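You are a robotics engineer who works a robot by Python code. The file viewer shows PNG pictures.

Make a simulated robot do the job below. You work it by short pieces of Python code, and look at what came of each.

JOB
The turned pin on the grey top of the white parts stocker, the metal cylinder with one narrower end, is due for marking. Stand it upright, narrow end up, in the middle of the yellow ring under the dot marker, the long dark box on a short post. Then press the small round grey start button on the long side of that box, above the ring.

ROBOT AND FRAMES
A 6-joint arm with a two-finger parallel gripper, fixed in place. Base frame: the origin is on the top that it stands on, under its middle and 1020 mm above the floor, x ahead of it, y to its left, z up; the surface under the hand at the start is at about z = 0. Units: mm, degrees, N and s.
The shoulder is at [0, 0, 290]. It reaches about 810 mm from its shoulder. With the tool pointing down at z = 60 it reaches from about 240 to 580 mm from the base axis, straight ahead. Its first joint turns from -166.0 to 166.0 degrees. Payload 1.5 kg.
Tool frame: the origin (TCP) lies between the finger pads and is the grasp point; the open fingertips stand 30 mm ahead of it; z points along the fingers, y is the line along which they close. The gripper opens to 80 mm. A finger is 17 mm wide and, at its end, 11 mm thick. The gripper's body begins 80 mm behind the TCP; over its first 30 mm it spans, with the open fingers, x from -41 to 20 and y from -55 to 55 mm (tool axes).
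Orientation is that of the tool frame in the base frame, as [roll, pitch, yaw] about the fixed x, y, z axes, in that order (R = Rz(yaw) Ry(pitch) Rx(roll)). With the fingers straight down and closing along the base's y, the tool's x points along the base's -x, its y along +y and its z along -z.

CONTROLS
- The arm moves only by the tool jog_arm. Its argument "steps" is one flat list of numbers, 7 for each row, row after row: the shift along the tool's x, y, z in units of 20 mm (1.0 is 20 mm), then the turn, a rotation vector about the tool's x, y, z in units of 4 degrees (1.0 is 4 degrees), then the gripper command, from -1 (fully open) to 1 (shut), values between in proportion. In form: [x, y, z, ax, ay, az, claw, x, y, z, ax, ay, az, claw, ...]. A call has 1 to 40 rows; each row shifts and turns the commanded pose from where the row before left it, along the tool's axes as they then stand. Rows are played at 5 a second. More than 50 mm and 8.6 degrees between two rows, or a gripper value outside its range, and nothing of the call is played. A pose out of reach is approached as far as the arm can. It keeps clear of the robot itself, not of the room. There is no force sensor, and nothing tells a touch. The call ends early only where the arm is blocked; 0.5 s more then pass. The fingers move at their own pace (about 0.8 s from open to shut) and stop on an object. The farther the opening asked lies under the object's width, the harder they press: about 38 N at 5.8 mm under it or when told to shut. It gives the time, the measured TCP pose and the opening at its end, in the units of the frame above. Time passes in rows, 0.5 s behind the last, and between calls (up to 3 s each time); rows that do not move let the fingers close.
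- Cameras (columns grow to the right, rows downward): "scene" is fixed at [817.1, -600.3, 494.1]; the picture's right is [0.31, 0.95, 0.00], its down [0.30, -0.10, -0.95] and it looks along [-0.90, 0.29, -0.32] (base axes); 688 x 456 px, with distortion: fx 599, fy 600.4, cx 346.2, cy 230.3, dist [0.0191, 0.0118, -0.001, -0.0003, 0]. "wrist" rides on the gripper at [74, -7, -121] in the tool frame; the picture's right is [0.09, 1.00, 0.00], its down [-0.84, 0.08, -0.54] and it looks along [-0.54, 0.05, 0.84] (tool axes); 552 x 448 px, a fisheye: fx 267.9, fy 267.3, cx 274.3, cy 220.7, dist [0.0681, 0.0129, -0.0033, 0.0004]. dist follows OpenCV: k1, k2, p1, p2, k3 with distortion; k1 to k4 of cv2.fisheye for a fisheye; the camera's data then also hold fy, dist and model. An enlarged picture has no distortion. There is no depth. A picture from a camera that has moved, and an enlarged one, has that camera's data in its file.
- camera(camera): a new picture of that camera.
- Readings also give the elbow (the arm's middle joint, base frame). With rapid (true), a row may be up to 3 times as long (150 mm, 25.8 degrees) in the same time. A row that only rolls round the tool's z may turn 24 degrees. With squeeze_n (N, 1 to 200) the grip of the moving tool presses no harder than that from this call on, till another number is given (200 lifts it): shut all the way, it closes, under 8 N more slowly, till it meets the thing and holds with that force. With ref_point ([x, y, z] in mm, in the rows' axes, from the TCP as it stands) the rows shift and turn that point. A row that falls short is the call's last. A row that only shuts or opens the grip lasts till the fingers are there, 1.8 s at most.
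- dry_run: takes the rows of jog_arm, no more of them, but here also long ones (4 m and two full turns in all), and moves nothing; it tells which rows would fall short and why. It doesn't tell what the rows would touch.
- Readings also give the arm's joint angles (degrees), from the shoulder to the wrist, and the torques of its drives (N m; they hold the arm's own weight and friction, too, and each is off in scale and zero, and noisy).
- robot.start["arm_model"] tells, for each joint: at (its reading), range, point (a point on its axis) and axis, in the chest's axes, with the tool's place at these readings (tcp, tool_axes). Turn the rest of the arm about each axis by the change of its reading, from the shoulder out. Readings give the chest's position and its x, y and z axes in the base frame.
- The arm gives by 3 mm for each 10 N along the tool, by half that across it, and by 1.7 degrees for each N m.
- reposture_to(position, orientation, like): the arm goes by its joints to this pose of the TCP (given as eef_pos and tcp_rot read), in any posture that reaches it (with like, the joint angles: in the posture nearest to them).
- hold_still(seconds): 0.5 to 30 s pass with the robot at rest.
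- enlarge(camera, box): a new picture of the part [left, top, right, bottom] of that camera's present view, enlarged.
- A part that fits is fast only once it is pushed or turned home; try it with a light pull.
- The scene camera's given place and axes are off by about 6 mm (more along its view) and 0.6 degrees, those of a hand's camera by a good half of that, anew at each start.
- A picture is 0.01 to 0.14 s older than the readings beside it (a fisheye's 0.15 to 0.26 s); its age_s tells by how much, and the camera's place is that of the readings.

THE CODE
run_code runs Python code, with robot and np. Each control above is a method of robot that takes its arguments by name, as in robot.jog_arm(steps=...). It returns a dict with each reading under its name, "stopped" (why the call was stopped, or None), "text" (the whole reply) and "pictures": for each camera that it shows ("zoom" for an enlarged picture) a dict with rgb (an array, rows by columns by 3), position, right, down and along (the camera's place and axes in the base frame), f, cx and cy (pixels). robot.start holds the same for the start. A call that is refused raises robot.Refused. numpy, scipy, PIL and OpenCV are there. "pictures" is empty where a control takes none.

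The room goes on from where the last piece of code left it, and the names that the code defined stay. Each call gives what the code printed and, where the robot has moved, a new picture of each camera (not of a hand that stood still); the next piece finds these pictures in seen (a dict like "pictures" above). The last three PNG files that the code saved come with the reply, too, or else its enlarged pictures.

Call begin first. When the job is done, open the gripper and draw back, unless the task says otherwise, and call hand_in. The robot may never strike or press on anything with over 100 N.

Request:
begin()

```text
The code runs in /workdir/runs/start0.
t: 0.0
eef_pos: [-77.4, -279.6, 428.9]
tcp_rot: [179.9, 0.0, -179.9]
width: 80.0
joint angles: [105.7, -2.7, 0.0, 85.8, -40.6, 119.6, -146.4]
joint torques: [-0.16, -4.37, 0.21, -3.8, -0.08, -0.05, 0.04]
elbow: [-6.7, -14.4, 590.1]
chest position: [0.7, -0.5, 290.0]
chest axes: [[1.0, 0.0004, 0.0], [-0.0004, 1.0, 0.0], [0.0, 0.0, 1.0]]
at 0 s; pictures: scene, wrist
```

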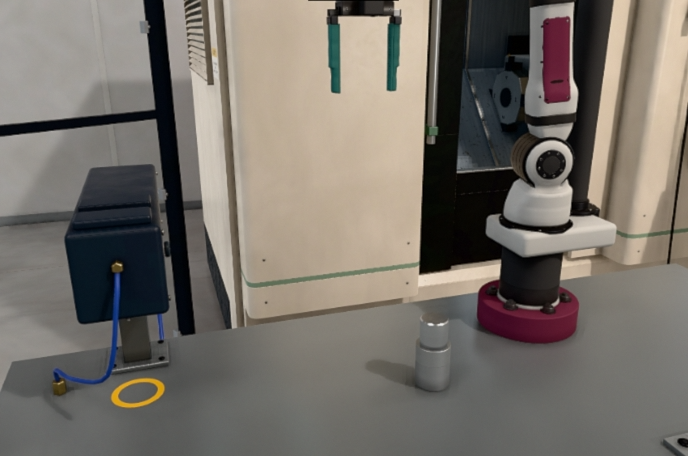

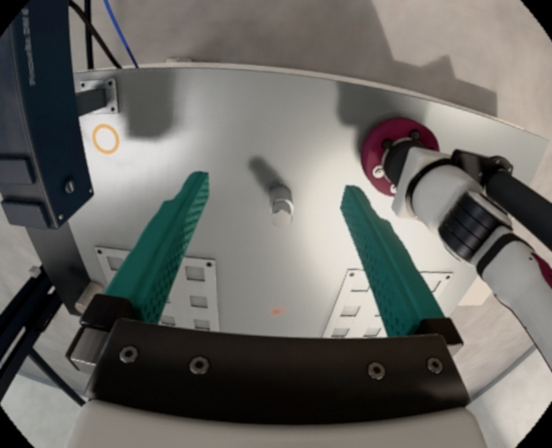

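```python
import pprint
s=robot.start
print(s.keys())
pprint.pprint({k:v for k,v in s.items() if k not in('pictures','text')})
for k,p in s['pictures'].items():
    print(k,{a:b for a,b in p.items() if a!='rgb'})
r1=robot.enlarge(camera='scene',box=[380,290,490,410])
r2=robot.enlarge(camera='scene',box=[30,150,230,430])
r3=robot.enlarge(camera='wrist',box=[0,40,170,250])
print(r1['text'])
```

```text
dict_keys(['stopped', 'text', 't', 'eef_pos', 'tcp_rot', 'width', 'joint angles', 'joint torques', 'elbow', 'chest position', 'chest axes', 'pictures', 'arm_model'])
{'arm_model': {'at': [105.69, -2.72, 0.0, 85.84, -40.65, 119.55, -146.36],
               'axis': [[0.0, 0.0, -1.0],
                        [0.9627, -0.2705, 0.0],
                        [0.0, 0.0, 0.0],
                        [0.9627, -0.2705, 0.0],
                        [-0.2685, -0.9558, 0.1199],
                        [0.4799, -0.7209, -0.5001],
                        [0.0, -0.0002, -1.0]],
               'point': [[0.0, 0.0, -100.0],
                         [0.0, 0.0, 0.0],
                         [1.2, 4.1, 89.9],
                         [-4.3, -15.1, 301.1],
                         [-27.3, -97.3, 341.6],
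                         [-78.5, -279.3, 364.5],
                         [-78.5, -279.3, 294.5]],
               'range': [[-164.0, 164.0],
                         [-84.0, 118.0],
                         [0.0, 0.0],
                         [2.0, 147.0],
                         [-164.0, 164.0],
                         [-164.0, 164.0],
                         [-172.0, 172.0]],
               'slides': [False, False, False, False, False, False, False],
               'tcp': [-78.5, -279.3, 139.5],
               'tool_axes': [[-1.0, -0.0004, 0.0001],
                             [-0.0004, 1.0, -0.0002],
                             [0.0, -0.0002, -1.0]]},
 'chest axes': [[1.0, 0.0004, 0.0], [-0.0004, 1.0, 0.0], [0.0, 0.0, 1.0]],
 'chest position': [0.7, -0.5, 290.0],
 'eef_pos': [-77.4, -279.6, 428.9],
 'elbow': [-6.7, -14.4, 590.1],
 'joint angles': [105.7, -2.7, 0.0, 85.8, -40.6, 119.6, -146.4],
 'joint torques': [-0.16, -4.37, 0.21, -3.8, -0.08, -0.05, 0.04],
 'stopped': None,
 't': 0.0,
 'tcp_rot': [179.9, 0.0, -179.9],
 'width': 80.0}
scene {'position': array([ 817.1, -600.3,  494.1]), 'right': array([0.3077, 0.9515, 0.    ]), 'down': array([ 0.3035, -0.0982, -0.9478]), 'along': array([-0.9018,  0.2917, -0.319 ]), 'f': 599.0, 'cx': 346.2, 'cy': 230.3, 'fy': 600.4, 'dist': array([ 0.0191,  0.0118, -0.001 , -0.0003,  0.    ]), 'model': 'radial', 'age_s': 0.09}
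wrist {'position': array([-151.9, -286.4,  549.9]), 'right': array([-9.320e-02,  9.957e-01, -1.000e-04]), 'down': array([0.8373, 0.0785, 0.541 ]), 'along': array([ 0.5387,  0.0504, -0.841 ]), 'f': 267.9, 'cx': 274.3, 'cy': 220.7, 'fy': 267.3, 'dist': array([ 0.0681,  0.0129, -0.0033,  0.0004]), 'model': 'fisheye', 'age_s': 0.224}
3.78 times; it has an f, cx and cy of its own
at 0 s; pictures: 002_zoom.png, 003_zoom.png, 004_zoom.png
```

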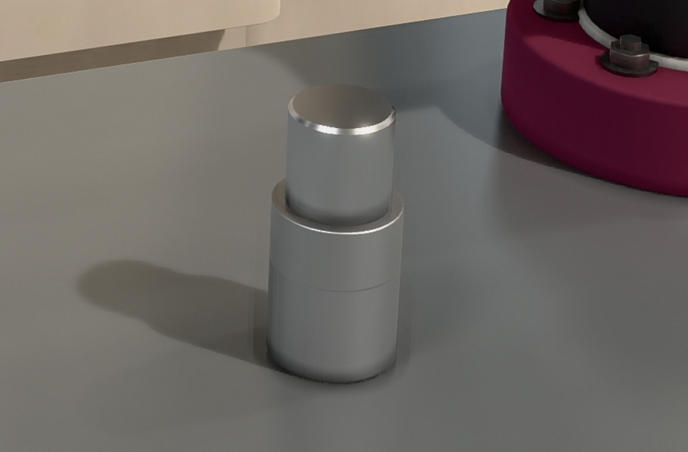

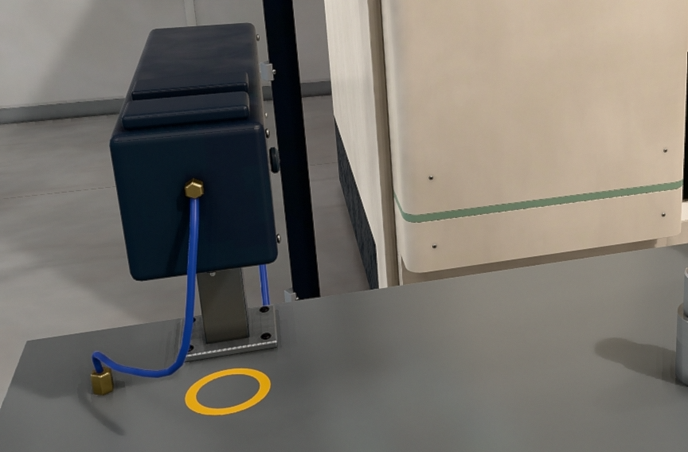

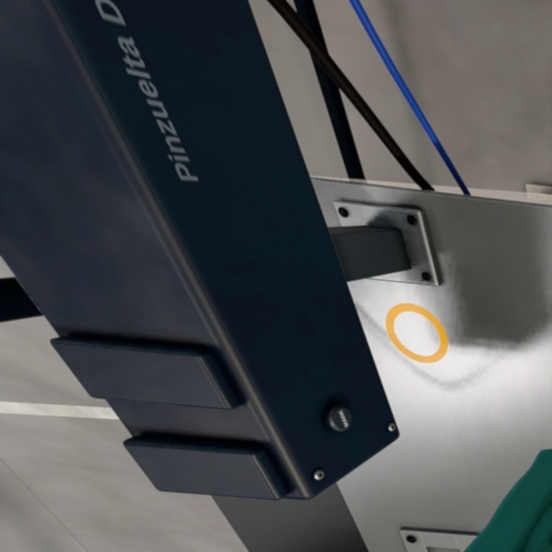

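```python
import cv2
from scipy.spatial.transform import Rotation as Rot
from PIL import Image
def ray(p,u,v):
    K=np.array([[p['f'],0,p['cx']],[0,p.get('fy',p['f']),p['cy']],[0,0,1.]])
    pt=np.array([[[u,v]]],float)
    m=p.get('model')
    if m=='fisheye':
        x,y=cv2.fisheye.undistortPoints(pt,K,np.array(p['dist'],float)).ravel()
    elif m=='radial':
        x,y=cv2.undistortPoints(pt,K,np.array(p['dist'],float)).ravel()
    else:
        x,y=(u-p['cx'])/p['f'],(v-p['cy'])/p.get('fy',p['f'])
    d=x*np.array(p['right'])+y*np.array(p['down'])+np.array(p['along'])
    return np.array(p['position'],float),d/np.linalg.norm(d)
def onz(p,u,v,z=0):
    o,d=ray(p,u,v); return o+d*(z-o[2])/d[2]
def proj(p,X):
    X=np.atleast_2d(np.array(X,float))-p['position']
    c=np.stack([X@p['right'],X@p['down'],X@p['along']],1)
    K=np.array([[p['f'],0,p['cx']],[0,p.get('fy',p['f']),p['cy']],[0,0,1.]])
    m=p.get('model')
    if m=='fisheye':
        r=np.hypot(c[:,0],c[:,1]); th=np.arctan2(r,c[:,2]); k=p['dist']
        td=th*(1+k[0]*th**2+k[1]*th**4+k[2]*th**6+k[3]*th**8)
        return np.stack([K[0,0]*td*c[:,0]/r+K[0,2],K[1,1]*td*c[:,1]/r+K[1,2]],1)
    if m=='radial':
        return cv2.projectPoints(c,np.zeros(3),np.zeros(3),K,np.array(p['dist'],float))[0].reshape(-1,2)
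    return np.stack([K[0,0]*c[:,0]/c[:,2]+K[0,2],K[1,1]*c[:,1]/c[:,2]+K[1,2]],1)
def tri(*obs):
    A=np.zeros((3,3));b=np.zeros(3);rs=[]
    for p,u,v in obs:
        o,d=ray(p,u,v);M=np.eye(3)-np.outer(d,d);A+=M;b+=M@o;rs.append((o,M))
    X=np.linalg.solve(A,b)
    return X,[round(float(np.linalg.norm(M@(X-o))),1) for o,M in rs]
np.set_printoptions(precision=1,suppress=True)
z1=r1['pictures']['zoom'];z2=r2['pictures']['zoom'];z3=r3['pictures']['zoom']
print({a:b for a,b in z1.items() if a!='rgb'})
S0=s['pictures']['scene'];W0=s['pictures']['wrist']
print('ring',onz(z2,228,391),onz(z3,417,333),tri((z2,228,391),(z3,417,333)))
print('ring edges',onz(z2,185,397),onz(z2,271,385))
print('pin base',onz(z1,331,349),onz(z1,267,349),onz(z1,396,349))
print('pin top',tri((z1,342,108),(W0,282,217)))
print('button',tri((z2,276,160),(z3,340,419)))
print('screw low',tri((z2,279,238),(z3,392,427)))
print('screw hi',tri((z2,268,133),(z3,319,474)))
print('corner low',tri((z2,275,266),(z3,399,436)))
print('plate corner',tri((z2,277,340),(z3,440,285)))
```

```text
{'position': array([ 817.1, -600.3,  494.1]), 'right': array([0.3, 1. , 0. ]), 'down': array([ 0.3, -0.1, -0.9]), 'along': array([-0.9,  0.3, -0.3]), 'f': 2264.7, 'cx': 8.4, 'cy': -225.2, 'age_s': 0.09}
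ring [  19.2 -655.6    0. ] [  13.8 -658.7    0. ] (array([  14.5, -657.5,   -1.6]), [2.0, 2.0])
ring edges [  17.2 -691.4    0. ] [  21.2 -619.    -0. ]
pin base [ 127.1 -244.9    0. ] [ 119.5 -268.6   -0. ] [ 134.9 -220.7    0. ]
pin top (array([ 124.6, -244.8,  103. ]), [0.6, 0.6])
button (array([  28.1, -596.8,  215.8]), [1.8, 1.8])
screw low (array([  62.2, -600.5,  160.5]), [1.4, 1.4])
screw hi (array([  62. , -600.8,  250.7]), [1.7, 1.7])
corner low (array([  80.4, -606.9,  145.7]), [2.8, 2.8])
plate corner (array([ -46.7, -611. ,    6.1]), [0.5, 0.5])
at 0 s; pictures: none, as the robot has not moved
```

```python
am=s['arm_model']
from scipy.optimize import least_squares
CH=np.array(s['chest position'])
idx=[0,1,3,4,5,6]
AX=np.array(am['axis']);PT=np.array(am['point']);AT=np.array(am['at']);RG=np.array(am['range'])
T0R=np.array(am['tool_axes']).T;T0P=np.array(am['tcp'])
def fk(q,full=False):
    R=np.eye(3);t=np.zeros(3);pts=[];axs=[]
    for i in idx:
        pts.append(R@PT[i]+t+CH);axs.append(R@AX[i])
        Ri=Rot.from_rotvec(AX[i]/np.linalg.norm(AX[i])*np.radians(q[i]-AT[i])).as_matrix()
        t=R@(PT[i]-Ri@PT[i])+t;R=R@Ri
    if full: return R@T0P+t+CH,R@T0R,np.array(pts),np.array(axs)
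    return R@T0P+t+CH,R@T0R
def ik(P,R,q0):
    def f(x):
        q=np.zeros(7);q[idx]=x;p,r=fk(q)
        return np.r_[p-P,200*Rot.from_matrix(r@R.T).as_rotvec()]
    x0=np.clip(np.array(q0,float)[idx],RG[idx,0]+.01,RG[idx,1]-.01)
    o=least_squares(f,x0,bounds=(RG[idx,0],RG[idx,1]))
    q=np.zeros(7);q[idx]=o.x
    return q,np.linalg.norm(o.fun)
def allik(P,R,n=25):
    out=[];rng=np.random.default_rng(0)
    for k in range(n):
        q,e=ik(P,R,rng.uniform(RG[:,0],RG[:,1]))
        if e<0.5 and not any(np.abs(q-o).max()<1 for o in out): out.append(q)
    return out
def side(az,tilt):
    a,t=np.radians([az,tilt])
    z=np.array([np.cos(a)*np.cos(t),np.sin(a)*np.cos(t),-np.sin(t)])
    x=np.array([np.cos(a)*np.sin(t),np.sin(a)*np.sin(t),np.cos(t)])
    return np.stack([x,np.cross(z,x),z],1)
def rpy(R): return Rot.from_matrix(R).as_euler('xyz',degrees=True)
def Rof(e): return Rot.from_euler('xyz',e,degrees=True).as_matrix()
for name,P,R in [('place',[15,-657,60],side(-90,12)),('pick0',[125,-245,60],side(0,12)),('pick20',[125,-245,60],side(20,12)),('pick40',[125,-245,60],side(40,12)),('pick-130',[125,-245,60],side(-130,12)),('pick-150',[125,-245,60],side(-150,12)),('button',[28,-560,216],side(-90,0))]:
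    print(name)
    for q in allik(np.array(P,float),R):
        p,r,pts,axs=fk(q,True);print('  ',q,'elbow',pts[2],'wrist',pts[4],'ax5',np.round(axs[4],2).tolist())
```

```text
place
   [  88.1   72.7    0.    83.3   19.4  -63.3 -163.8] elbow [  10.4 -295.7  350.4] wrist [  15.  -436.9  106.8] ax5 [0.83, -0.44, -0.34]
pick0
   [111.4  65.4   0.  125.3  45.2  88.4 -36.3] elbow [-103.4 -266.1  387.5] wrist [ -95.1 -245.   106.8] ax5 [0.38, -0.7, -0.61]
   [ 111.4   65.4    0.   125.3  -83.   -88.4 -164.5] elbow [-103.5 -266.1  387.5] wrist [ -95.1 -245.   106.8] ax5 [0.44, 0.83, -0.33]
pick20
   [104.5  65.9   0.  111.2  26.3  95.4 -26.4] elbow [ -70.8 -277.6  385. ] wrist [ -81.8 -320.3  106.8] ax5 [0.65, -0.59, -0.48]
   [ 104.5   65.9    0.   111.2  -96.2  -95.4 -148.8] elbow [ -70.9 -277.6  385. ] wrist [ -81.8 -320.2  106.8] ax5 [0.12, 0.83, -0.54]
pick40
   [ 96.5  68.7   0.   97.    8.1 107.3 -24.5] elbow [ -32.5 -289.1  370.8] wrist [ -43.6 -386.4  106.8] ax5 [0.82, -0.34, -0.45]
   [  96.6   68.7    0.    97.  -103.5 -107.3 -136. ] elbow [ -32.6 -289.1  370.8] wrist [ -43.6 -386.4  106.8] ax5 [-0.12, 0.71, -0.69]
pick-130
   [ 16.   65.3   0.  122.6 -94.   89.2 -18.8] elbow [274.7 -78.9 388.3] wrist [266.5 -76.4 106.8] ax5 [-0.91, 0.2, -0.38]
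   [  16.    65.3    0.   122.6  138.6  -89.2 -146.3] elbow [274.7 -79.  388.3] wrist [266.5 -76.4 106.8] ax5 [0.3, -0.76, -0.57]
pick-150
   [ 23.1  66.4   0.  108.4 -82.   97.4 -33.9] elbow [ 264.5 -113.2  382.9] wrist [ 315.6 -135.   106.8] ax5 [-0.7, 0.43, -0.58]
button
   [  85.3   45.5    0.   119.7   31.3  -89.6 -154.8] elbow [  19.8 -234.6  479. ] wrist [  28. -335.  216.] ax5 [0.78, -0.5, -0.37]
   [ 85.3  45.5   0.  119.7 158.4  89.6 -27.6] elbow [  19.7 -234.6  479. ] wrist [  28. -335.  216.] ax5 [-0.77, -0.5, -0.4]
at 0 s; pictures: none, as the robot has not moved
```

```python
for tilt in (8,15):
  for az in (-115,-100,-90,-80,-70,-60):
    for q in allik(np.array([15,-657,60.]),side(az,tilt),14):
        p,r,pts,axs=fk(q,True);print(tilt,az,q,'wrist',pts[4],'ax5',np.round(axs[4],2).tolist())
for az in (-10,-20,-30,-40):
    for q in allik(np.array([125,-245,60.]),side(az,12),14):
        p,r,pts,axs=fk(q,True);print('pick',az,q,'wrist',pts[4],'ax5',np.round(axs[4],2).tolist())
a=robot.enlarge(camera='scene',box=[280,0,450,110])
b=robot.enlarge(camera='wrist',box=[200,140,360,330])
```

```text
8 -115 [  76.6   79.     0.    70.8 -153.4   69.6  -40.5] wrist [ 109.2 -455.1   91.3] ax5 [-0.77, -0.1, -0.63]
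8 -100 [  83.1   75.8    0.    80.    38.7  -69.3 -168.9] wrist [  53.7 -437.6   91.3] ax5 [0.75, -0.61, -0.23]
8 -90 [  88.1   75.2    0.    82.    21.3  -69.6 -161.7] wrist [  15.  -434.2   91.3] ax5 [0.82, -0.46, -0.34]
8 -90 [ 88.1  75.2   0.   82.  163.   69.5 -20. ] wrist [  15.  -434.2   91.3] ax5 [-0.81, -0.45, -0.36]
8 -80 [  93.2   75.5    0.    80.8    3.8  -69.4 -154.8] wrist [ -23.6 -437.6   91.3] ax5 [0.85, -0.3, -0.43]
8 -80 [ 93.2  75.6   0.   80.8 145.6  69.4 -13. ] wrist [ -23.7 -437.6   91.3] ax5 [-0.75, -0.61, -0.26]
8 -70 [  97.9   77.     0.    76.4  -13.7  -69.2 -146.8] wrist [ -61.2 -447.6   91.3] ax5 [0.83, -0.16, -0.54]
8 -70 [ 97.9  77.    0.   76.3 128.2  69.1  -4.8] wrist [ -61.2 -447.6   91.3] ax5 [-0.64, -0.75, -0.14]
8 -60 [ 101.8   79.8    0.    68.4  -30.7  -70.  -136.7] wrist [ -96.4 -464.    91.3] ax5 [0.75, -0.04, -0.66]
8 -60 [101.8  79.8   0.   68.4 110.7  69.9   4.8] wrist [ -96.4 -464.    91.3] ax5 [-0.49, -0.87, 0.0]
15 -115 [  77.    74.8    0.    73.1 -146.6   60.1  -40.9] wrist [ 106.9 -460.   118.2] ax5 [-0.74, -0.03, -0.68]
15 -115 [ 77.   74.8   0.   73.   65.7 -60.1 171.4] wrist [ 106.9 -460.1  118.3] ax5 [0.56, -0.83, -0.0]
15 -90 [  88.1   71.     0.    83.9   18.   -58.3 -165.4] wrist [  15.  -439.7  118.2] ax5 [0.84, -0.43, -0.34]
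15 -80 [  93.    71.4    0.    82.7   -0.9  -58.4 -157. ] wrist [ -22.7 -443.   118.2] ax5 [0.85, -0.25, -0.46]
15 -80 [ 93.   71.4   0.   82.7 147.8  58.3  -8.2] wrist [ -22.7 -443.   118.2] ax5 [-0.77, -0.59, -0.25]
15 -70 [  97.5   72.9    0.    78.4  -19.7  -58.9 -147.5] wrist [ -59.3 -452.8  118.2] ax5 [0.81, -0.09, -0.58]
15 -70 [ 97.6  72.9   0.   78.4 128.8  58.8   1. ] wrist [ -59.3 -452.8  118.2] ax5 [-0.65, -0.75, -0.11]
15 -60 [ 101.4   75.7    0.    70.8  -37.8  -60.8 -136.1] wrist [ -93.6 -468.8  118.2] ax5 [0.7, 0.03, -0.71]
15 -60 [101.4  75.7   0.   70.8 109.5  60.8  11.3] wrist [ -93.7 -468.8  118.2] ax5 [-0.47, -0.88, 0.03]
pick -10 [114.1  66.6   0.  132.1  54.6  88.2 -44.7] wrist [ -91.7 -206.8  106.8] ax5 [0.25, -0.67, -0.7]
pick -20 [116.   69.1   0.  138.4  63.2  91.4 -55.3] wrist [ -81.8 -169.7  106.8] ax5 [0.15, -0.58, -0.8]
pick -30 [116.2  73.3   0.  144.1  69.7  99.5 -68.2] wrist [ -65.6 -134.9  106.8] ax5 [0.12, -0.44, -0.89]
at 0 s; pictures: 005_zoom.png, 006_zoom.png
```

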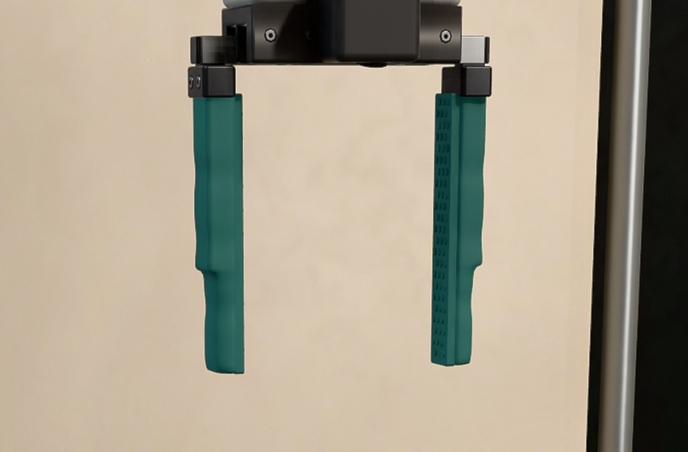

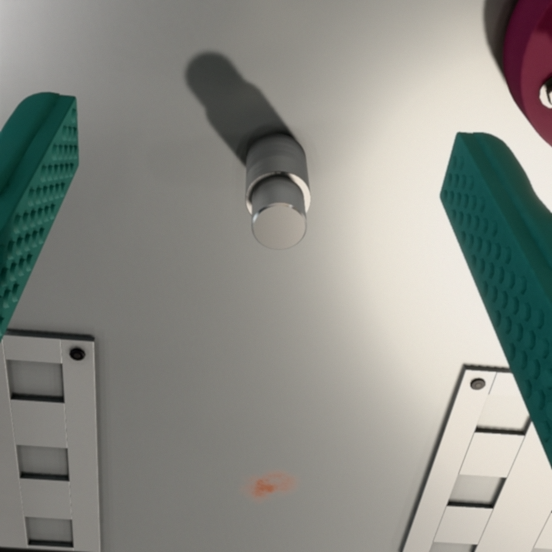

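```python
st=dict(s); grip=-1.0
def cur(): return np.array(st['eef_pos'],float),Rof(st['tcp_rot'])
def rows_for(poses,g,start=None):
    P,R=start if start is not None else cur();rows=[]
    for P2,R2 in poses:
        rows.append(list(R.T@(P2-P)/20)+list(np.degrees(Rot.from_matrix(R.T@R2).as_rotvec())/4)+[g]);P,R=P2,R2
    return rows
def show():
    print('t',st['t'],'pos',st['eef_pos'],'rot',st['tcp_rot'],'w',st['width'],'q',st['joint angles'],'tau',st['joint torques'],'stopped',st['stopped'])
def play(rows,**kw):
    global st
    for i in range(0,len(rows),40):
        st=robot.jog_arm(steps=[float(x) for r in rows[i:i+40] for x in r],**kw)
        if st['stopped']: print('STOPPED',st['text']);break
    show();return st
def ease(n):
    if n<4: return np.arange(1,n+1)/n
    w=np.ones(n);k=min(3,n//3)
    for i in range(k): w[i]=w[-1-i]=(i+1)/(k+1)
    return np.cumsum(w)/w.sum()
def line(P2,R2=None,v=20,w=5,start=None):
    P,R=start if start is not None else cur();P2=np.array(P2,float);R2=R if R2 is None else R2
    rv=Rot.from_matrix(R.T@R2).as_rotvec()
    n=max(1,int(np.ceil(max(np.linalg.norm(P2-P)/v,np.degrees(np.linalg.norm(rv))/w))))
    if n>=4:n+=3
    return [(P+(P2-P)*f,R@Rot.from_rotvec(rv*f).as_matrix()) for f in ease(n)]
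def jpath(q2,n):
    q1=np.array(st['joint angles']);return [fk(q1+(q2-q1)*f) for f in ease(n)]
def check(poses,every=3):
    q=np.array(st['joint angles'])
    for i,(P,R) in enumerate(poses):
        q,e=ik(P,R,q)
        if i%every==0 or i==len(poses)-1 or e>1:
            _,_,pts,_=fk(q,True);print(i,P,'q',q,'e%.1f'%e,'wrist',pts[4],'cam',P+R@[74,-7,-121])
def dry(poses):
    print(robot.dry_run(steps=[float(x) for r in rows_for(poses,grip)[:40] for x in r])['text'])
def go(P2,R2=None,v=20,w=5,**kw): return play(rows_for(line(P2,R2,v,w),grip),**kw)
q2,e=ik(np.array([0,-490,220.]),side(-78,15),[93,50,0,110,140,70,-10]);print(q2,e)
ps=jpath(q2,40);check(ps);dry(ps)
print(np.abs(np.array(rows_for(ps,grip))).max(0))
```

```text
[ 99.4  29.    0.  134.3 136.5  70.  -12.3] 1.908918817080449e-13
0 [ -73.7 -281.4  427. ] q [ 105.7   -2.5    0.    86.1  -39.4  119.3 -145.5] e0.0 wrist [ -78.1 -281.6  651.9] cam [-150.1 -287.8  546.5]
3 [ -38.4 -294.1  406.5] q [ 105.3   -0.6    0.    89.1  -28.6  116.3 -137.3] e0.0 wrist [ -80.  -295.9  627.6] cam [-133.9 -294.   511.6]
6 [   8.  -308.9  387.7] q [ 104.8    2.     0.    93.   -14.3  112.2 -126.5] e0.0 wrist [ -81.5 -311.9  594.2] cam [-107.3 -297.1  469.9]
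9 [  50.8 -323.5  378.3] q [ 104.3    4.6    0.    96.9    0.1  108.2 -115.6] e0.0 wrist [ -81.7 -324.4  560.1] cam [ -76.2 -296.3  435.5]
12 [  87.  -340.3  376.1] q [ 103.7    7.1    0.   100.9   14.5  104.2 -104.7] e0.0 wrist [ -80.8 -333.3  525.8] cam [ -42.7 -293.9  410.3]
15 [ 114.1 -360.7  378.1] q [103.2   9.7   0.  104.8  28.8 100.2 -93.9] e0.0 wrist [ -78.9 -338.6  491.6] cam [  -9.4 -292.6  394.7]
18 [ 130.4 -385.   380.6] q [102.7  12.3   0.  108.8  43.2  96.2 -83. ] e0.0 wrist [ -76.2 -340.4  458. ] cam [  20.6 -295.2  387.7]
21 [ 135.1 -412.4  379.7] q [102.2  14.9   0.  112.7  57.5  92.1 -72.1] e0.0 wrist [ -72.6 -338.8  425.4] cam [  44.1 -303.6  386.9]
24 [ 128.3 -440.8  372.1] q [101.7  17.4   0.  116.6  71.9  88.1 -61.2] e0.0 wrist [ -68.4 -333.9  394.1] cam [  58.3 -318.3  388.4]
27 [ 111.2 -467.1  355.1] q [101.2  20.    0.  120.6  86.3  84.1 -50.4] e0.0 wrist [ -63.8 -326.   364.4] cam [  61.3 -338.2  387.9]
30 [  85.5 -487.6  327.6] q [100.7  22.6   0.  124.5 100.6  80.1 -39.5] e0.0 wrist [ -58.7 -315.1  336.8] cam [  52.4 -360.3  381.1]
33 [  53.6 -498.5  290.1] q [100.2  25.1   0.  128.4 115.   76.1 -28.6] e0.0 wrist [ -53.4 -301.7  311.4] cam [  32.3 -379.9  365.3]
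36 [  18.2 -496.6  244.7] q [ 99.7  27.7   0.  132.4 129.4  72.  -17.8] e0.0 wrist [ -47.9 -286.   288.6] cam [   3.3 -391.7  339.2]
39 [  -0. -490.  220.] q [ 99.4  29.    0.  134.3 136.5  70.  -12.3] e0.0 wrist [ -45.2 -277.4  278.2] cam [ -13.5 -393.   322.8]
every row is in reach
[0.9 0.3 0.5 0.8 1.1 1.6 1. ]
at 0 s; pictures: scene, wrist
```

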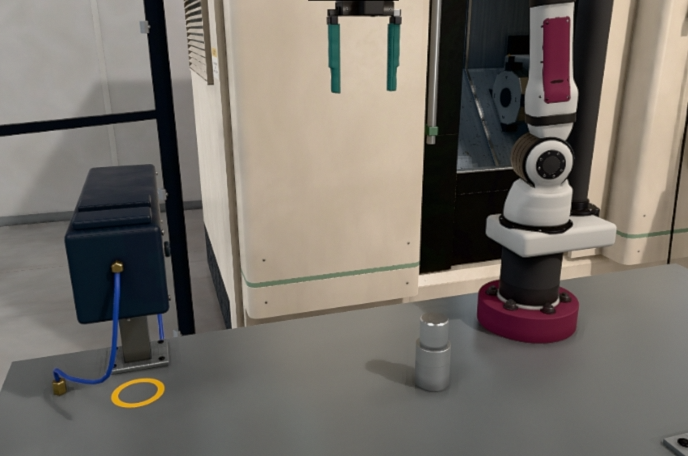

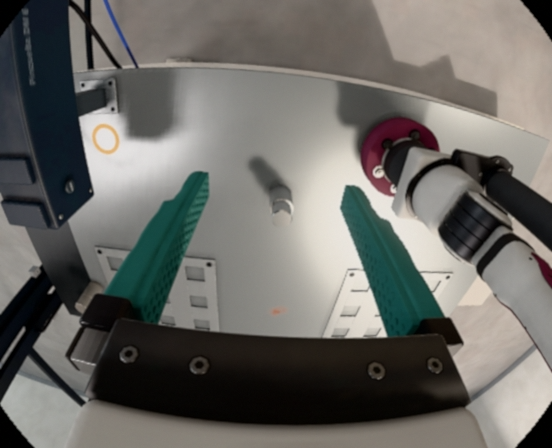

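```python
play(rows_for(ps,grip))
```

```text
t 8.4 pos [-1.1, -490.0, 220.8] rot [-179.5, -75.3, -78.6] w 80.0 q [99.5, 29.0, 0.0, 134.3, 136.3, 70.2, -12.2] tau [-0.3, -7.82, 0.16, -1.86, 0.12, 0.68, -0.01] stopped None
at 8 s; pictures: scene, wrist
```

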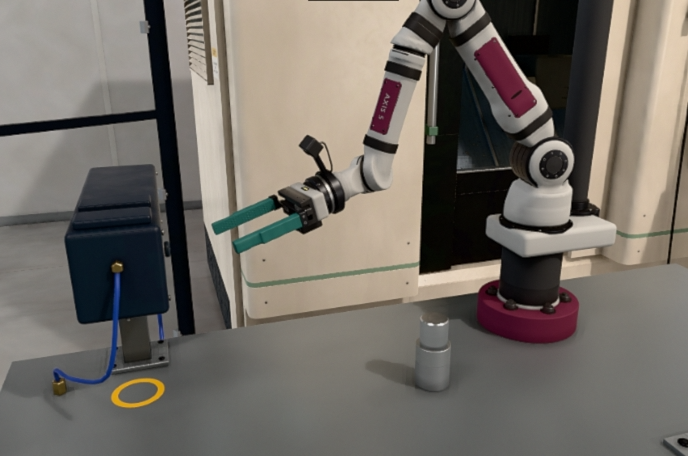

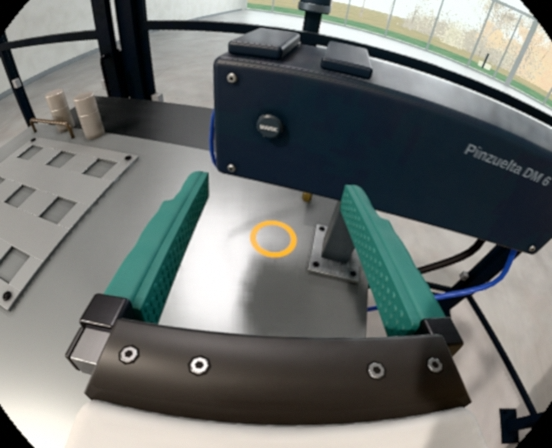

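```python
W1=seen['wrist'];S1=seen['scene']
a1=robot.enlarge(camera='wrist',box=[200,60,340,200])['pictures']['zoom']
a2=robot.enlarge(camera='wrist',box=[230,165,370,305])['pictures']['zoom']
a3=robot.enlarge(camera='scene',box=[195,120,405,260])['pictures']['zoom']
```

```text
at 8 s; pictures: 011_zoom.png, 012_zoom.png, 013_zoom.png
```

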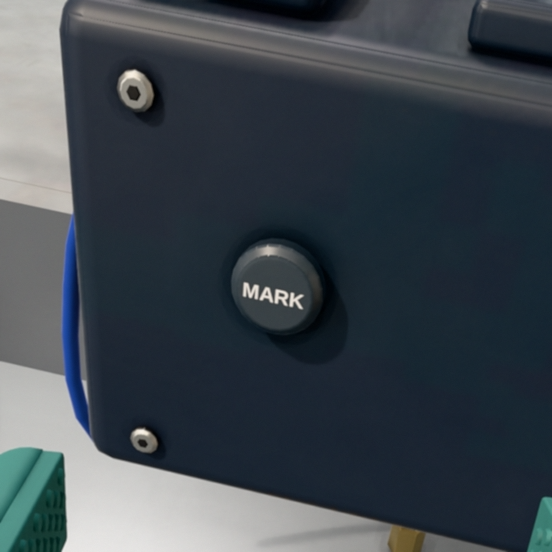

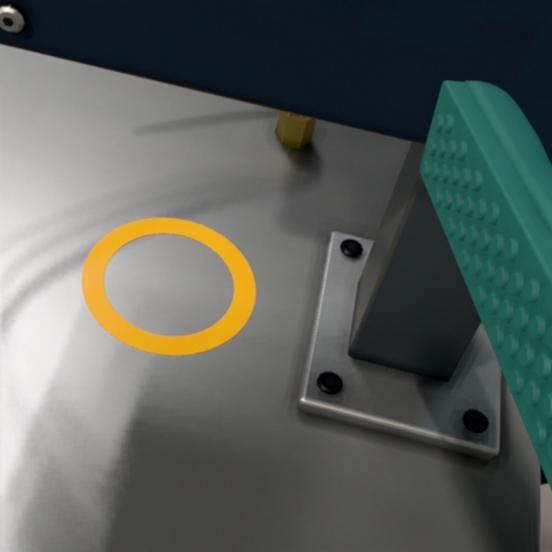

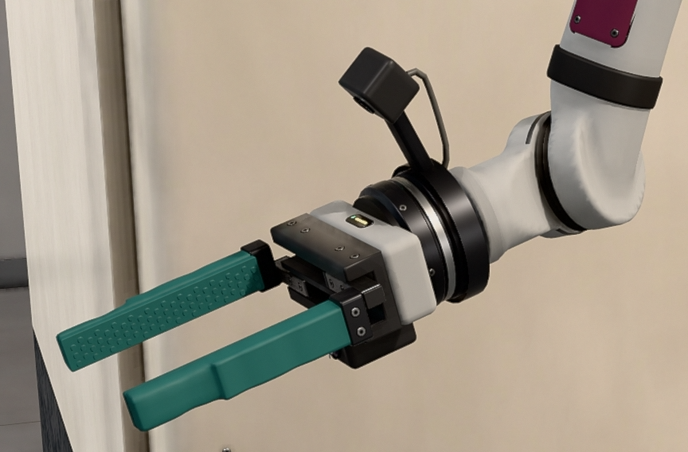

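```python
print('button',tri((z2,276,160),(z3,340,419),(a1,273,295)),tri((z3,340,419),(a1,273,295)))
print('screw low',tri((z2,279,238),(z3,392,427),(a1,144,440)))
print('screw hi',tri((z2,268,133),(z3,319,474),(a1,134,91)))
print('ring',onz(a2,169,285),tri((z2,228,391),(z3,417,333),(a2,169,285)))
print('plate',[onz(a2,*uv,8) for uv in [(300,400),(497,450),(332,233)]],'post',[onz(a2,*uv,8) for uv in [(349,355),(449,380)]],'brass',onz(a2,295,143))
def rz(d): return Rot.from_euler('z',d,degrees=True).as_matrix()
Rv=side(-76,4)@rz(-70);print(np.round(Rv,2).tolist())
ps=line([-10,-520,105],Rv);check(ps);dry(ps)
```

```text
button (array([  28.5, -596.5,  214.8]), [1.1, 2.7, 1.9]) (array([  31.7, -605.9,  208. ]), [0.7, 0.7])
screw low (array([  63.3, -600. ,  160. ]), [0.7, 2.4, 2.0])
screw hi (array([  63.2, -600.7,  250.8]), [1.5, 2.2, 1.1])
ring [  18.9 -649.3    0. ] (array([  16.6, -656. ,   -2.5]), [0.8, 4.4, 4.7])
plate [array([ -41.5, -604.5,    8. ]), array([-114.9, -604.2,    8. ]), array([ -42.7, -691.7,    8. ])] post [array([ -57.1, -630.2,    8. ]), array([ -96.2, -629.9,    8. ])] brass [ -18.9 -751.5    0. ]
[[0.92, -0.32, 0.24], [0.2, -0.15, -0.97], [0.34, 0.94, -0.07]]
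0 [  -1.2 -490.5  218.9] q [ 99.6  29.6   0.  134.3 136.3  71.3 -14.1] e0.0 wrist [ -45.9 -277.3  275.3] cam [ -13.3 -392.3  320.7]
3 [  -2.6 -495.   201.5] q [ 99.4  34.8   0.  133.2 135.8  77.9 -29.1] e0.0 wrist [ -45.5 -279.9  251.6] cam [  -1.1 -390.5  297.7]
6 [  -4.4 -501.   178.3] q [ 99.5  41.8   0.  130.9 133.6  86.3 -48.3] e0.0 wrist [ -46.8 -283.9  219.6] cam [  12.8 -388.3  263. ]
9 [  -6.1 -507.   155.2] q [100.   48.8   0.  127.7 130.2  93.7 -66.6] e0.0 wrist [ -50.3 -288.8  187.5] cam [  23.3 -386.6  224.4]
12 [  -7.9 -513.   132. ] q [100.9  55.5   0.  123.5 126.1  99.7 -84. ] e0.0 wrist [ -55.7 -294.4  156. ] cam [  29.6 -385.8  182.8]
15 [  -9.6 -518.5  110.8] q [101.9  61.2   0.  119.  122.1 103.5 -99. ] e0.0 wrist [ -62.3 -300.4  128.1] cam [  31.2 -386.4  143.1]
17 [ -10. -520.  105.] q [ 102.2   62.7    0.   117.6  121.1  104.3 -102.9] e0.0 wrist [ -64.3 -302.2  120.7] cam [  30.9 -386.7  132.1]
every row is in reach
at 8 s; pictures: scene, wrist
```

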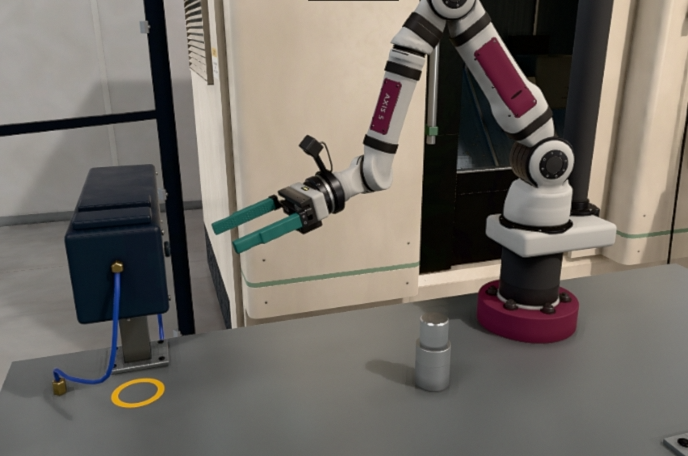

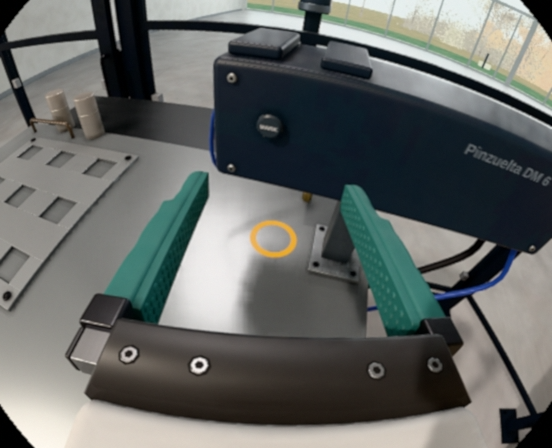

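```python
play(rows_for(ps,grip))
W2=robot.camera(camera='wrist')['pictures']['wrist']
print(proj(W2,[[17,-655,0],[17,-655,145],[28,-597,215]]))
b1=robot.enlarge(camera='wrist',box=[170,40,400,270])['pictures']['zoom']
```

```text
t 12.4 pos [-11.0, -519.5, 105.2] rot [94.6, -19.9, 12.4] w 80.0 q [102.1, 62.4, 0.0, 117.9, 121.4, 103.9, -102.8] tau [-0.66, -9.82, 0.21, -0.37, -0.01, 0.66, 0.11] stopped None
[[191.4 167.4]
 [325.7 135.8]
 [415.2 109.5]]
at 12 s; pictures: scene, wrist, 018_zoom.png
```

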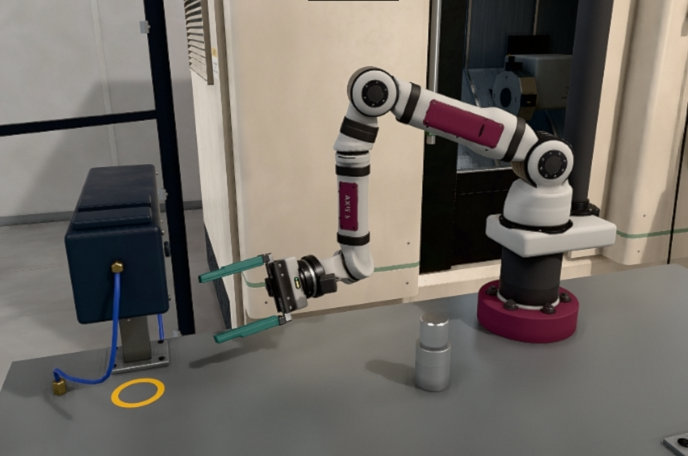

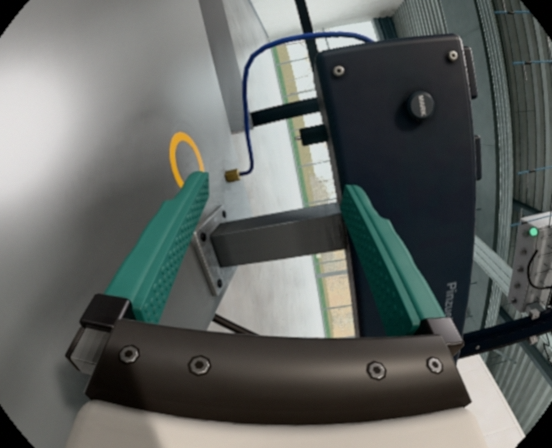

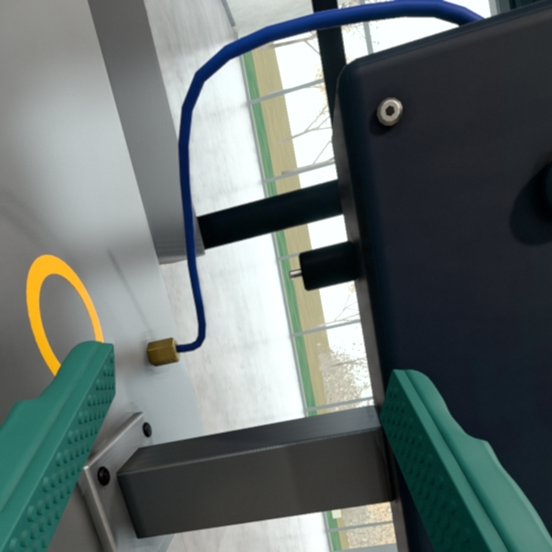

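```python
def ony(p,u,v,y):
    o,d=ray(p,u,v); return o+d*(y-o[1])/d[1]
print('tip',ony(b1,290,274,-655),'holder',ony(b1,301,272,-655),'root',ony(b1,355,261,-655))
b2=robot.enlarge(camera='wrist',box=[380,40,480,140])['pictures']['zoom']
b3=robot.enlarge(camera='wrist',box=[150,110,250,210])['pictures']['zoom']
b4=robot.enlarge(camera='scene',box=[90,365,190,420])['pictures']['zoom']
```

```text
tip [  20.5 -655.   115.4] holder [  20.3 -655.   120.7] root [  19.4 -655.   146.2]
at 12 s; pictures: 020_zoom.png, 021_zoom.png, 022_zoom.png
```

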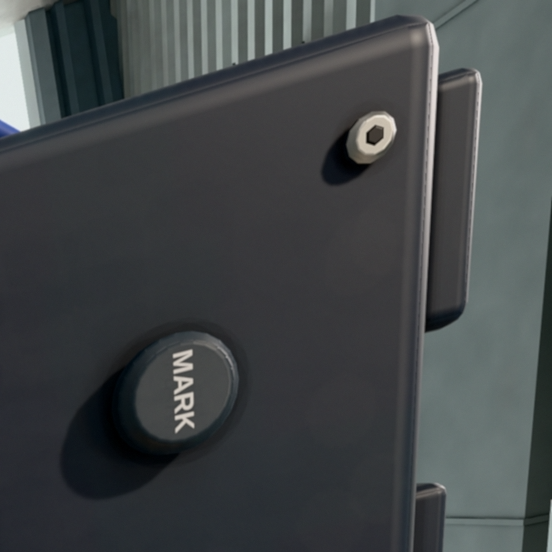

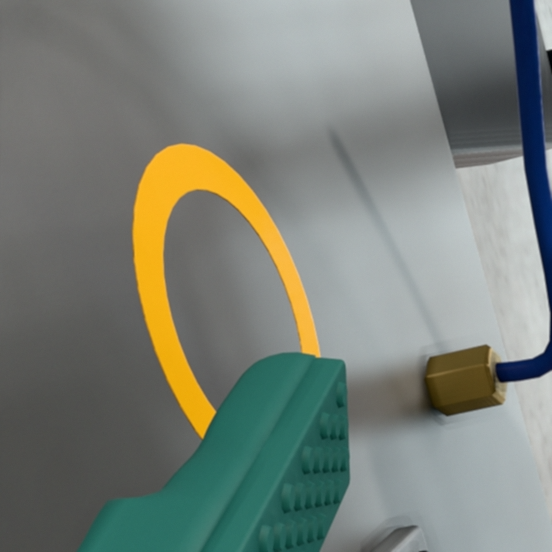

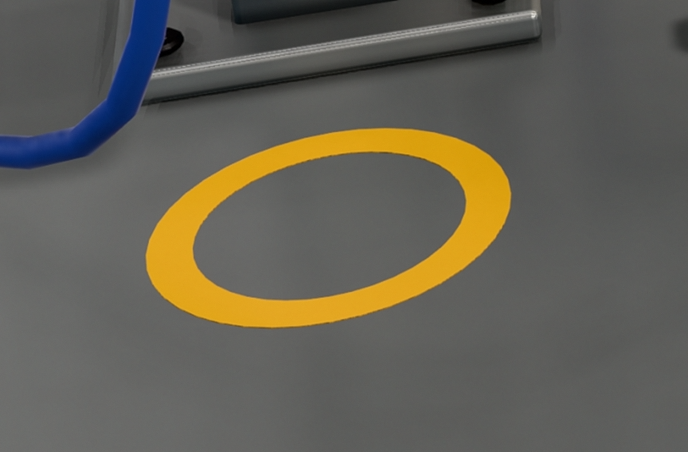

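```python
TILT=12
Rp=side(10,TILT)
ps1=line([0,-490,200],side(-70,TILT))
check(ps1,6)
ps2=line([120,-400,190],side(-25,TILT),start=ps1[-1]); 
ps3=line([60,-256.5,150],Rp,start=ps2[-1])
check(ps1+ps2+ps3,4)
```

```text
0 [ -10.8 -519.   106.9] q [ 102.3   61.9    0.   118.2  121.3  103.4 -101.2] e0.0 wrist [ -65.  -301.3  124.5] cam [  29.8 -386.2  136.6]
6 [  -6.7 -507.9  142.4] q [102.6  51.7   0.  125.1 123.6  94.5 -69.7] e0.0 wrist [ -64.7 -292.9  174.4] cam [  17.4 -384.6  208.7]
12 [  -2.  -495.3  183.1] q [104.2  40.6   0.  129.8 121.9  83.8 -31.4] e0.0 wrist [ -71.1 -285.7  227. ] cam [ -12.9 -388.5  276. ]
16 [   0. -490.  200.] q [105.1  36.4   0.  130.9 119.8  80.2 -15. ] e0.0 wrist [ -75.3 -283.2  246.8] cam [ -28.6 -390.8  297.5]
0 [ -10.8 -519.   106.9] q [ 102.3   61.9    0.   118.2  121.3  103.4 -101.2] e0.0 wrist [ -65.  -301.3  124.5] cam [  29.8 -386.2  136.6]
4 [  -8.2 -512.1  128.9] q [102.4  55.6   0.  122.8 123.1  98.1 -81.9] e0.0 wrist [ -64.1 -295.8  155.7] cam [  24.  -384.5  182.3]
8 [  -5.1 -503.7  156. ] q [103.   47.9   0.  127.  123.6  90.8 -57.2] e0.0 wrist [ -66.2 -290.3  192.7] cam [   8.9 -385.4  233.3]
12 [  -2.  -495.3  183.1] q [104.2  40.6   0.  129.8 121.9  83.8 -31.4] e0.0 wrist [ -71.1 -285.7  227. ] cam [ -12.9 -388.5  276. ]
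16 [   0. -490.  200.] q [105.1  36.4   0.  130.9 119.8  80.2 -15. ] e0.0 wrist [ -75.3 -283.2  246.8] cam [ -28.6 -390.8  297.5]
20 [  33.3 -465.   197.2] q [107.1  37.    0.  131.1 103.7  83.5 -14.4] e0.0 wrist [ -84.9 -279.4  244. ] cam [ -16.1 -374.4  294.8]
24 [  86.7 -425.   192.8] q [107.   38.7   0.  128.2  81.7  87.7 -12.8] e0.0 wrist [ -87.9 -291.   239.6] cam [   9.2 -356.8  290.3]
28 [ 120. -400.  190.] q [104.7  40.2   0.  125.1  70.2  90.3 -11.7] e0.0 wrist [ -79.5 -307.   236.8] cam [  29.6 -350.1  287.5]
32 [ 103.3 -360.1  178.9] q [110.   42.6   0.  123.6  53.9  95.1 -14.7] e0.0 wrist [-109.  -302.1  225.7] cam [   5.8 -326.3  276.4]
36 [  76.7 -296.4  161.1] q [115.9  46.6   0.  120.6  30.8 101.  -19.7] e0.0 wrist [-143.4 -297.4  207.9] cam [ -26.3 -289.9  258.7]
40 [  60.  -256.5  150. ] q [118.1  49.    0.  119.   18.2 103.3 -22.8] e0.0 wrist [-156.7 -294.7  196.8] cam [ -42.6 -267.5  247.5]
at 12 s; pictures: none, as the robot has not moved
```

```python
play(rows_for(ps1+ps2+ps3,grip))
W3=robot.camera(camera='wrist')['pictures']['wrist'];st3=dict(st)
uv=proj(W3,[[125,-245,0],[125,-245,103]]);print(uv)
c=uv.mean(0);c1=robot.enlarge(camera='wrist',box=[int(c[0]-80),int(c[1]-80),int(c[0]+80),int(c[1]+80)])['pictures']['zoom']
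```

```text
t 21.3 pos [60.9, -256.6, 149.2] rot [179.1, -78.2, 10.8] w 80.0 q [118.0, 49.2, 0.0, 119.1, 18.7, 103.2, -23.2] tau [-0.14, -8.19, 0.29, 0.16, 0.09, 0.69, 0.05] stopped None
[[262.5 272.2]
 [270.2 201.4]]
at 21 s; pictures: scene, wrist, 026_zoom.png
```

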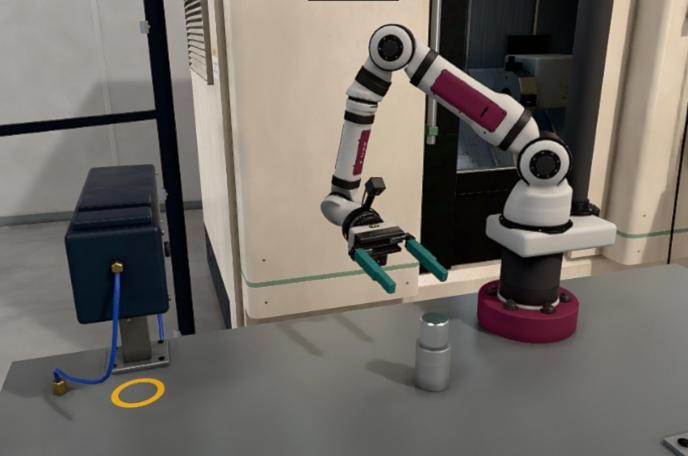

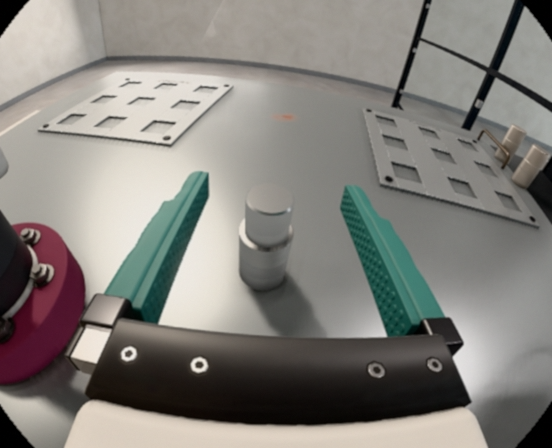

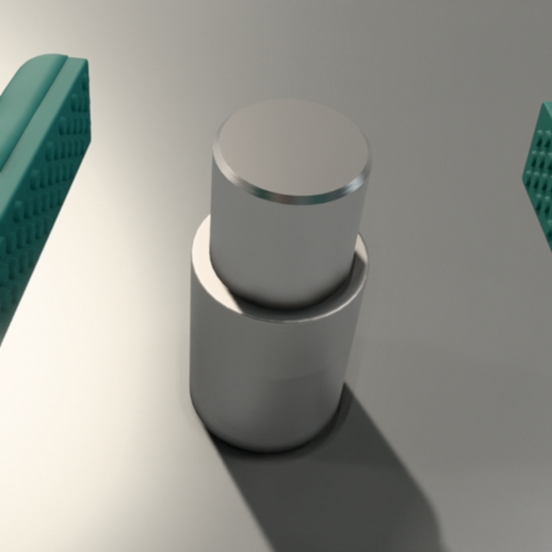

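```python
print('top',tri((z1,342,107),(c1,293,147)),tri((z1,342,107),(c1,293,147),(b['pictures']['zoom'],279,228)))
def circ(c,r,n=90):
    t=np.linspace(0,2*np.pi,n);return np.array(c,float)+np.stack([r*np.cos(t),r*np.sin(t),0*t],1)
def overlay(p,curves,name=None):
    im=p['rgb'].copy()
    for C in curves:
        uv=proj(p,C);cv2.polylines(im,[np.round(uv*16).astype(np.int32)],False,(255,0,0),1,cv2.LINE_AA,4)
    if name: Image.fromarray(im).save(name)
    return im
def fitpin(p,pts,x0,fixz=None):
    # pts: list of (u,v,ring) ring 0 base,1 shoulder,2 top
    def f(x):
        cx,cy,r1,r2,h1,h2=x;out=[]
        for u,v,k in pts:
            X=onz(p,u,v,[0,h1,h2][k]);out.append(np.hypot(X[0]-cx,X[1]-cy)-[r1,r1,r2][k])
        return out
    o=least_squares(f,x0);return o.x,np.abs(o.fun).max()
print(fitpin(c1,[(190,398,0),(205,428,0),(235,447,0),(265,452,0),(300,445,0),(330,422,0),(343,395,0),(191,255,1),(205,292,1),(245,317,1),(285,322,1),(330,313,1),(360,290,1),(369,262,1),(200,226,1),(212,150,2),(228,182,2),(260,199,2),(300,204,2),(345,196,2),(372,165,2)],[125,-245,25,20,68,102]))
print(fitpin(z1,[(267,348,0),(280,367,0),(310,379,0),(340,382,0),(370,377,0),(392,362,0),(272,200,1),(285,219,1),(310,230,1),(340,234,1),(375,230,1),(398,217,1),(404,204,1),(288,110,2),(305,127,2),(340,135,2),(375,131,2),(396,113,2)],[125,-245,25,20,68,102]))
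```

```text
top (array([ 126.7, -244.9,  104.8]), [0.4, 0.4]) (array([ 127.7, -245.1,  105. ]), [0.6, 0.9, 0.9])
(array([ 126.9, -244.3,   25.6,   20.6,   65.5,  104.1]), np.float64(0.6692647284943796))
(array([ 124.8, -244.6,   25. ,   20.2,   63.8,  102.4]), np.float64(0.5292346644765047))
at 21 s; pictures: none, as the robot has not moved
```

```python
PIN=np.array([126.5,-244.5,0]);hdir=np.array([np.cos(np.radians(10)),np.sin(np.radians(10)),0])
ps=line(PIN-65*hdir+[0,0,54],Rp,v=14);check(ps,5)
play(rows_for(ps,grip))
W4=robot.camera(camera='wrist')['pictures']['wrist'];st4=dict(st)
uv=proj(W4,[PIN,PIN+[0,0,103]]);c=uv.mean(0);c2=robot.enlarge(camera='wrist',box=[int(c[0]-100),int(c[1]-100),int(c[0]+100),int(c[1]+100)])['pictures']['zoom']
def pinc(c): c=np.array(c,float);return [circ(c,25),circ(c+[0,0,64],25),circ(c+[0,0,102],20)]
overlay(c2,pinc(PIN),'ov.png')
c3=robot.enlarge(camera='scene',box=[320,270,500,400])['pictures']['zoom'];Image.fromarray(c3['rgb']).save('sc.png')
```

```text
0 [  61.  -256.6  145.8] q [118.1  49.9   0.  118.8  18.6 102.9 -23.4] e0.0 wrist [-156.  -294.4  191.8] cam [ -42.1 -267.2  243. ]
5 [  61.9 -256.1   88. ] q [117.9  60.7   0.  113.9  21.6  97.7 -25.6] e0.0 wrist [-154.9 -294.1  134.5] cam [ -40.8 -266.9  185.4]
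9 [  62.5 -255.8   54. ] q [117.8  67.1   0.  110.   22.9  95.5 -26.6] e0.0 wrist [-154.3 -294.   100.8] cam [ -40.1 -266.8  151.5]
t 23.6 pos [62.4, -255.4, 54.2] rot [-179.9, -77.8, 9.8] w 80.0 q [117.8, 67.0, 0.0, 110.1, 23.0, 95.4, -26.5] tau [0.14, -9.18, 0.19, 0.95, 0.07, 0.65, 0.08] stopped None
at 24 s; pictures: scene, wrist, ov.png, sc.png
```

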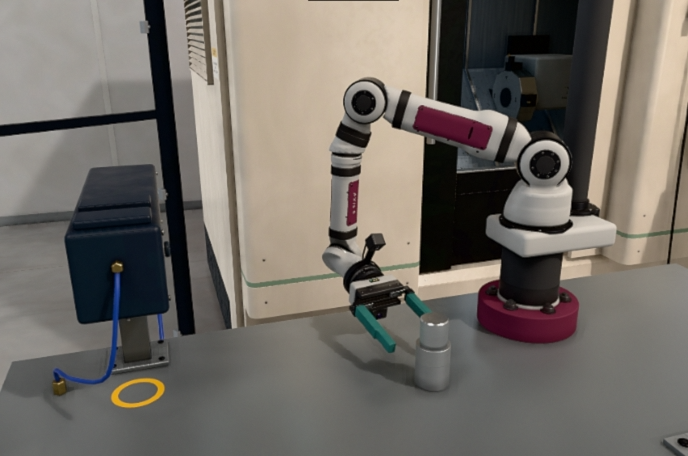

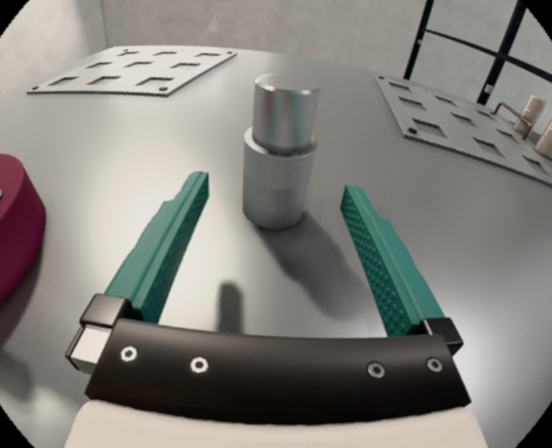

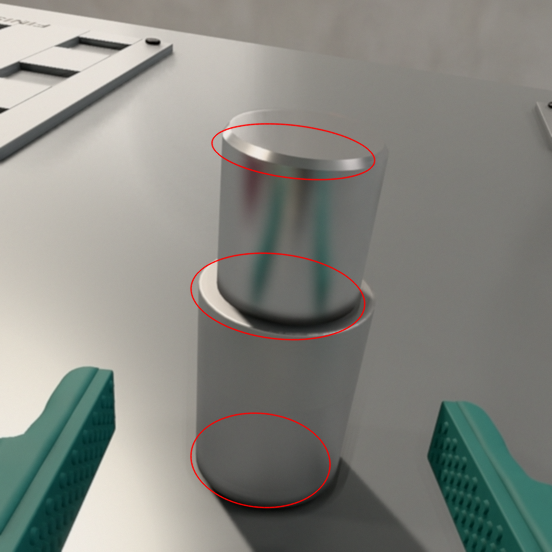

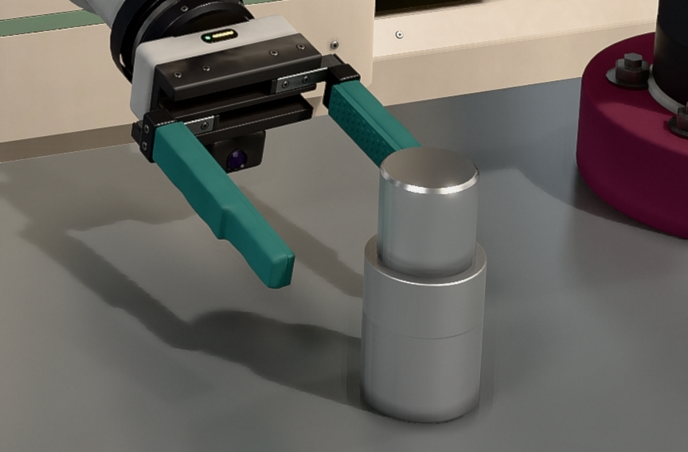

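```python
def toolpose(st): return np.array(st['eef_pos'],float),Rof(st['tcp_rot'])
def intool(p,st):
    P,R=toolpose(st);q=dict(p);q['position']=R.T@(p['position']-P)
    for k in('right','down','along'):q[k]=R.T@p[k]
    return q
t2=intool(c2,st4)
np.set_printoptions(precision=2,suppress=True)
print(t2['position'],t2['right'],t2['down'],t2['along'])
for X in [(8.5,-40,30),(-8.5,-40,30),(8.5,40,30),(-8.5,40,30)]: print(X,proj(t2,X))
for uv in [(113,370),(115,428),(443,402),(428,457)]: print(uv,onz(t2,*uv,30))
print(fitpin(c2,[(196,460,0),(210,487,0),(240,503,0),(275,508,0),(310,499,0),(335,475,0),(199,285,1),(215,313,1),(250,329,1),(290,335,1),(330,332,1),(362,318,1),(374,299,1),(223,132,2),(245,155,2),(300,170,2),(350,171,2),(387,152,2)],[125,-245,25,20,68,102]))
d1=robot.enlarge(camera='wrist',box=[160,150,240,230])['pictures']['zoom']
d2=robot.enlarge(camera='wrist',box=[315,165,395,245])['pictures']['zoom']
```

```text
[  73.33   -6.44 -121.27] [0.09 1.   0.  ] [-0.84  0.08 -0.54] [-0.54  0.05  0.84]
(8.5, -40, 30) [[116.52 369.74]]
(-8.5, -40, 30) [[118.98 428.86]]
(8.5, 40, 30) [[424.71 396.45]]
(-8.5, 40, 30) [[410.91 452.82]]
(113, 370) [  8.33 -40.9   30.  ]
(115, 428) [ -8.35 -41.07  30.  ]
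(443, 402) [ 7.38 45.12 30.  ]
(428, 457) [-9.38 44.98 30.  ]
(array([ 126.73, -246.68,   25.15,   20.05,   65.44,  103.88]), np.float64(0.592163345408597))
at 24 s; pictures: 033_zoom.png, 034_zoom.png
```

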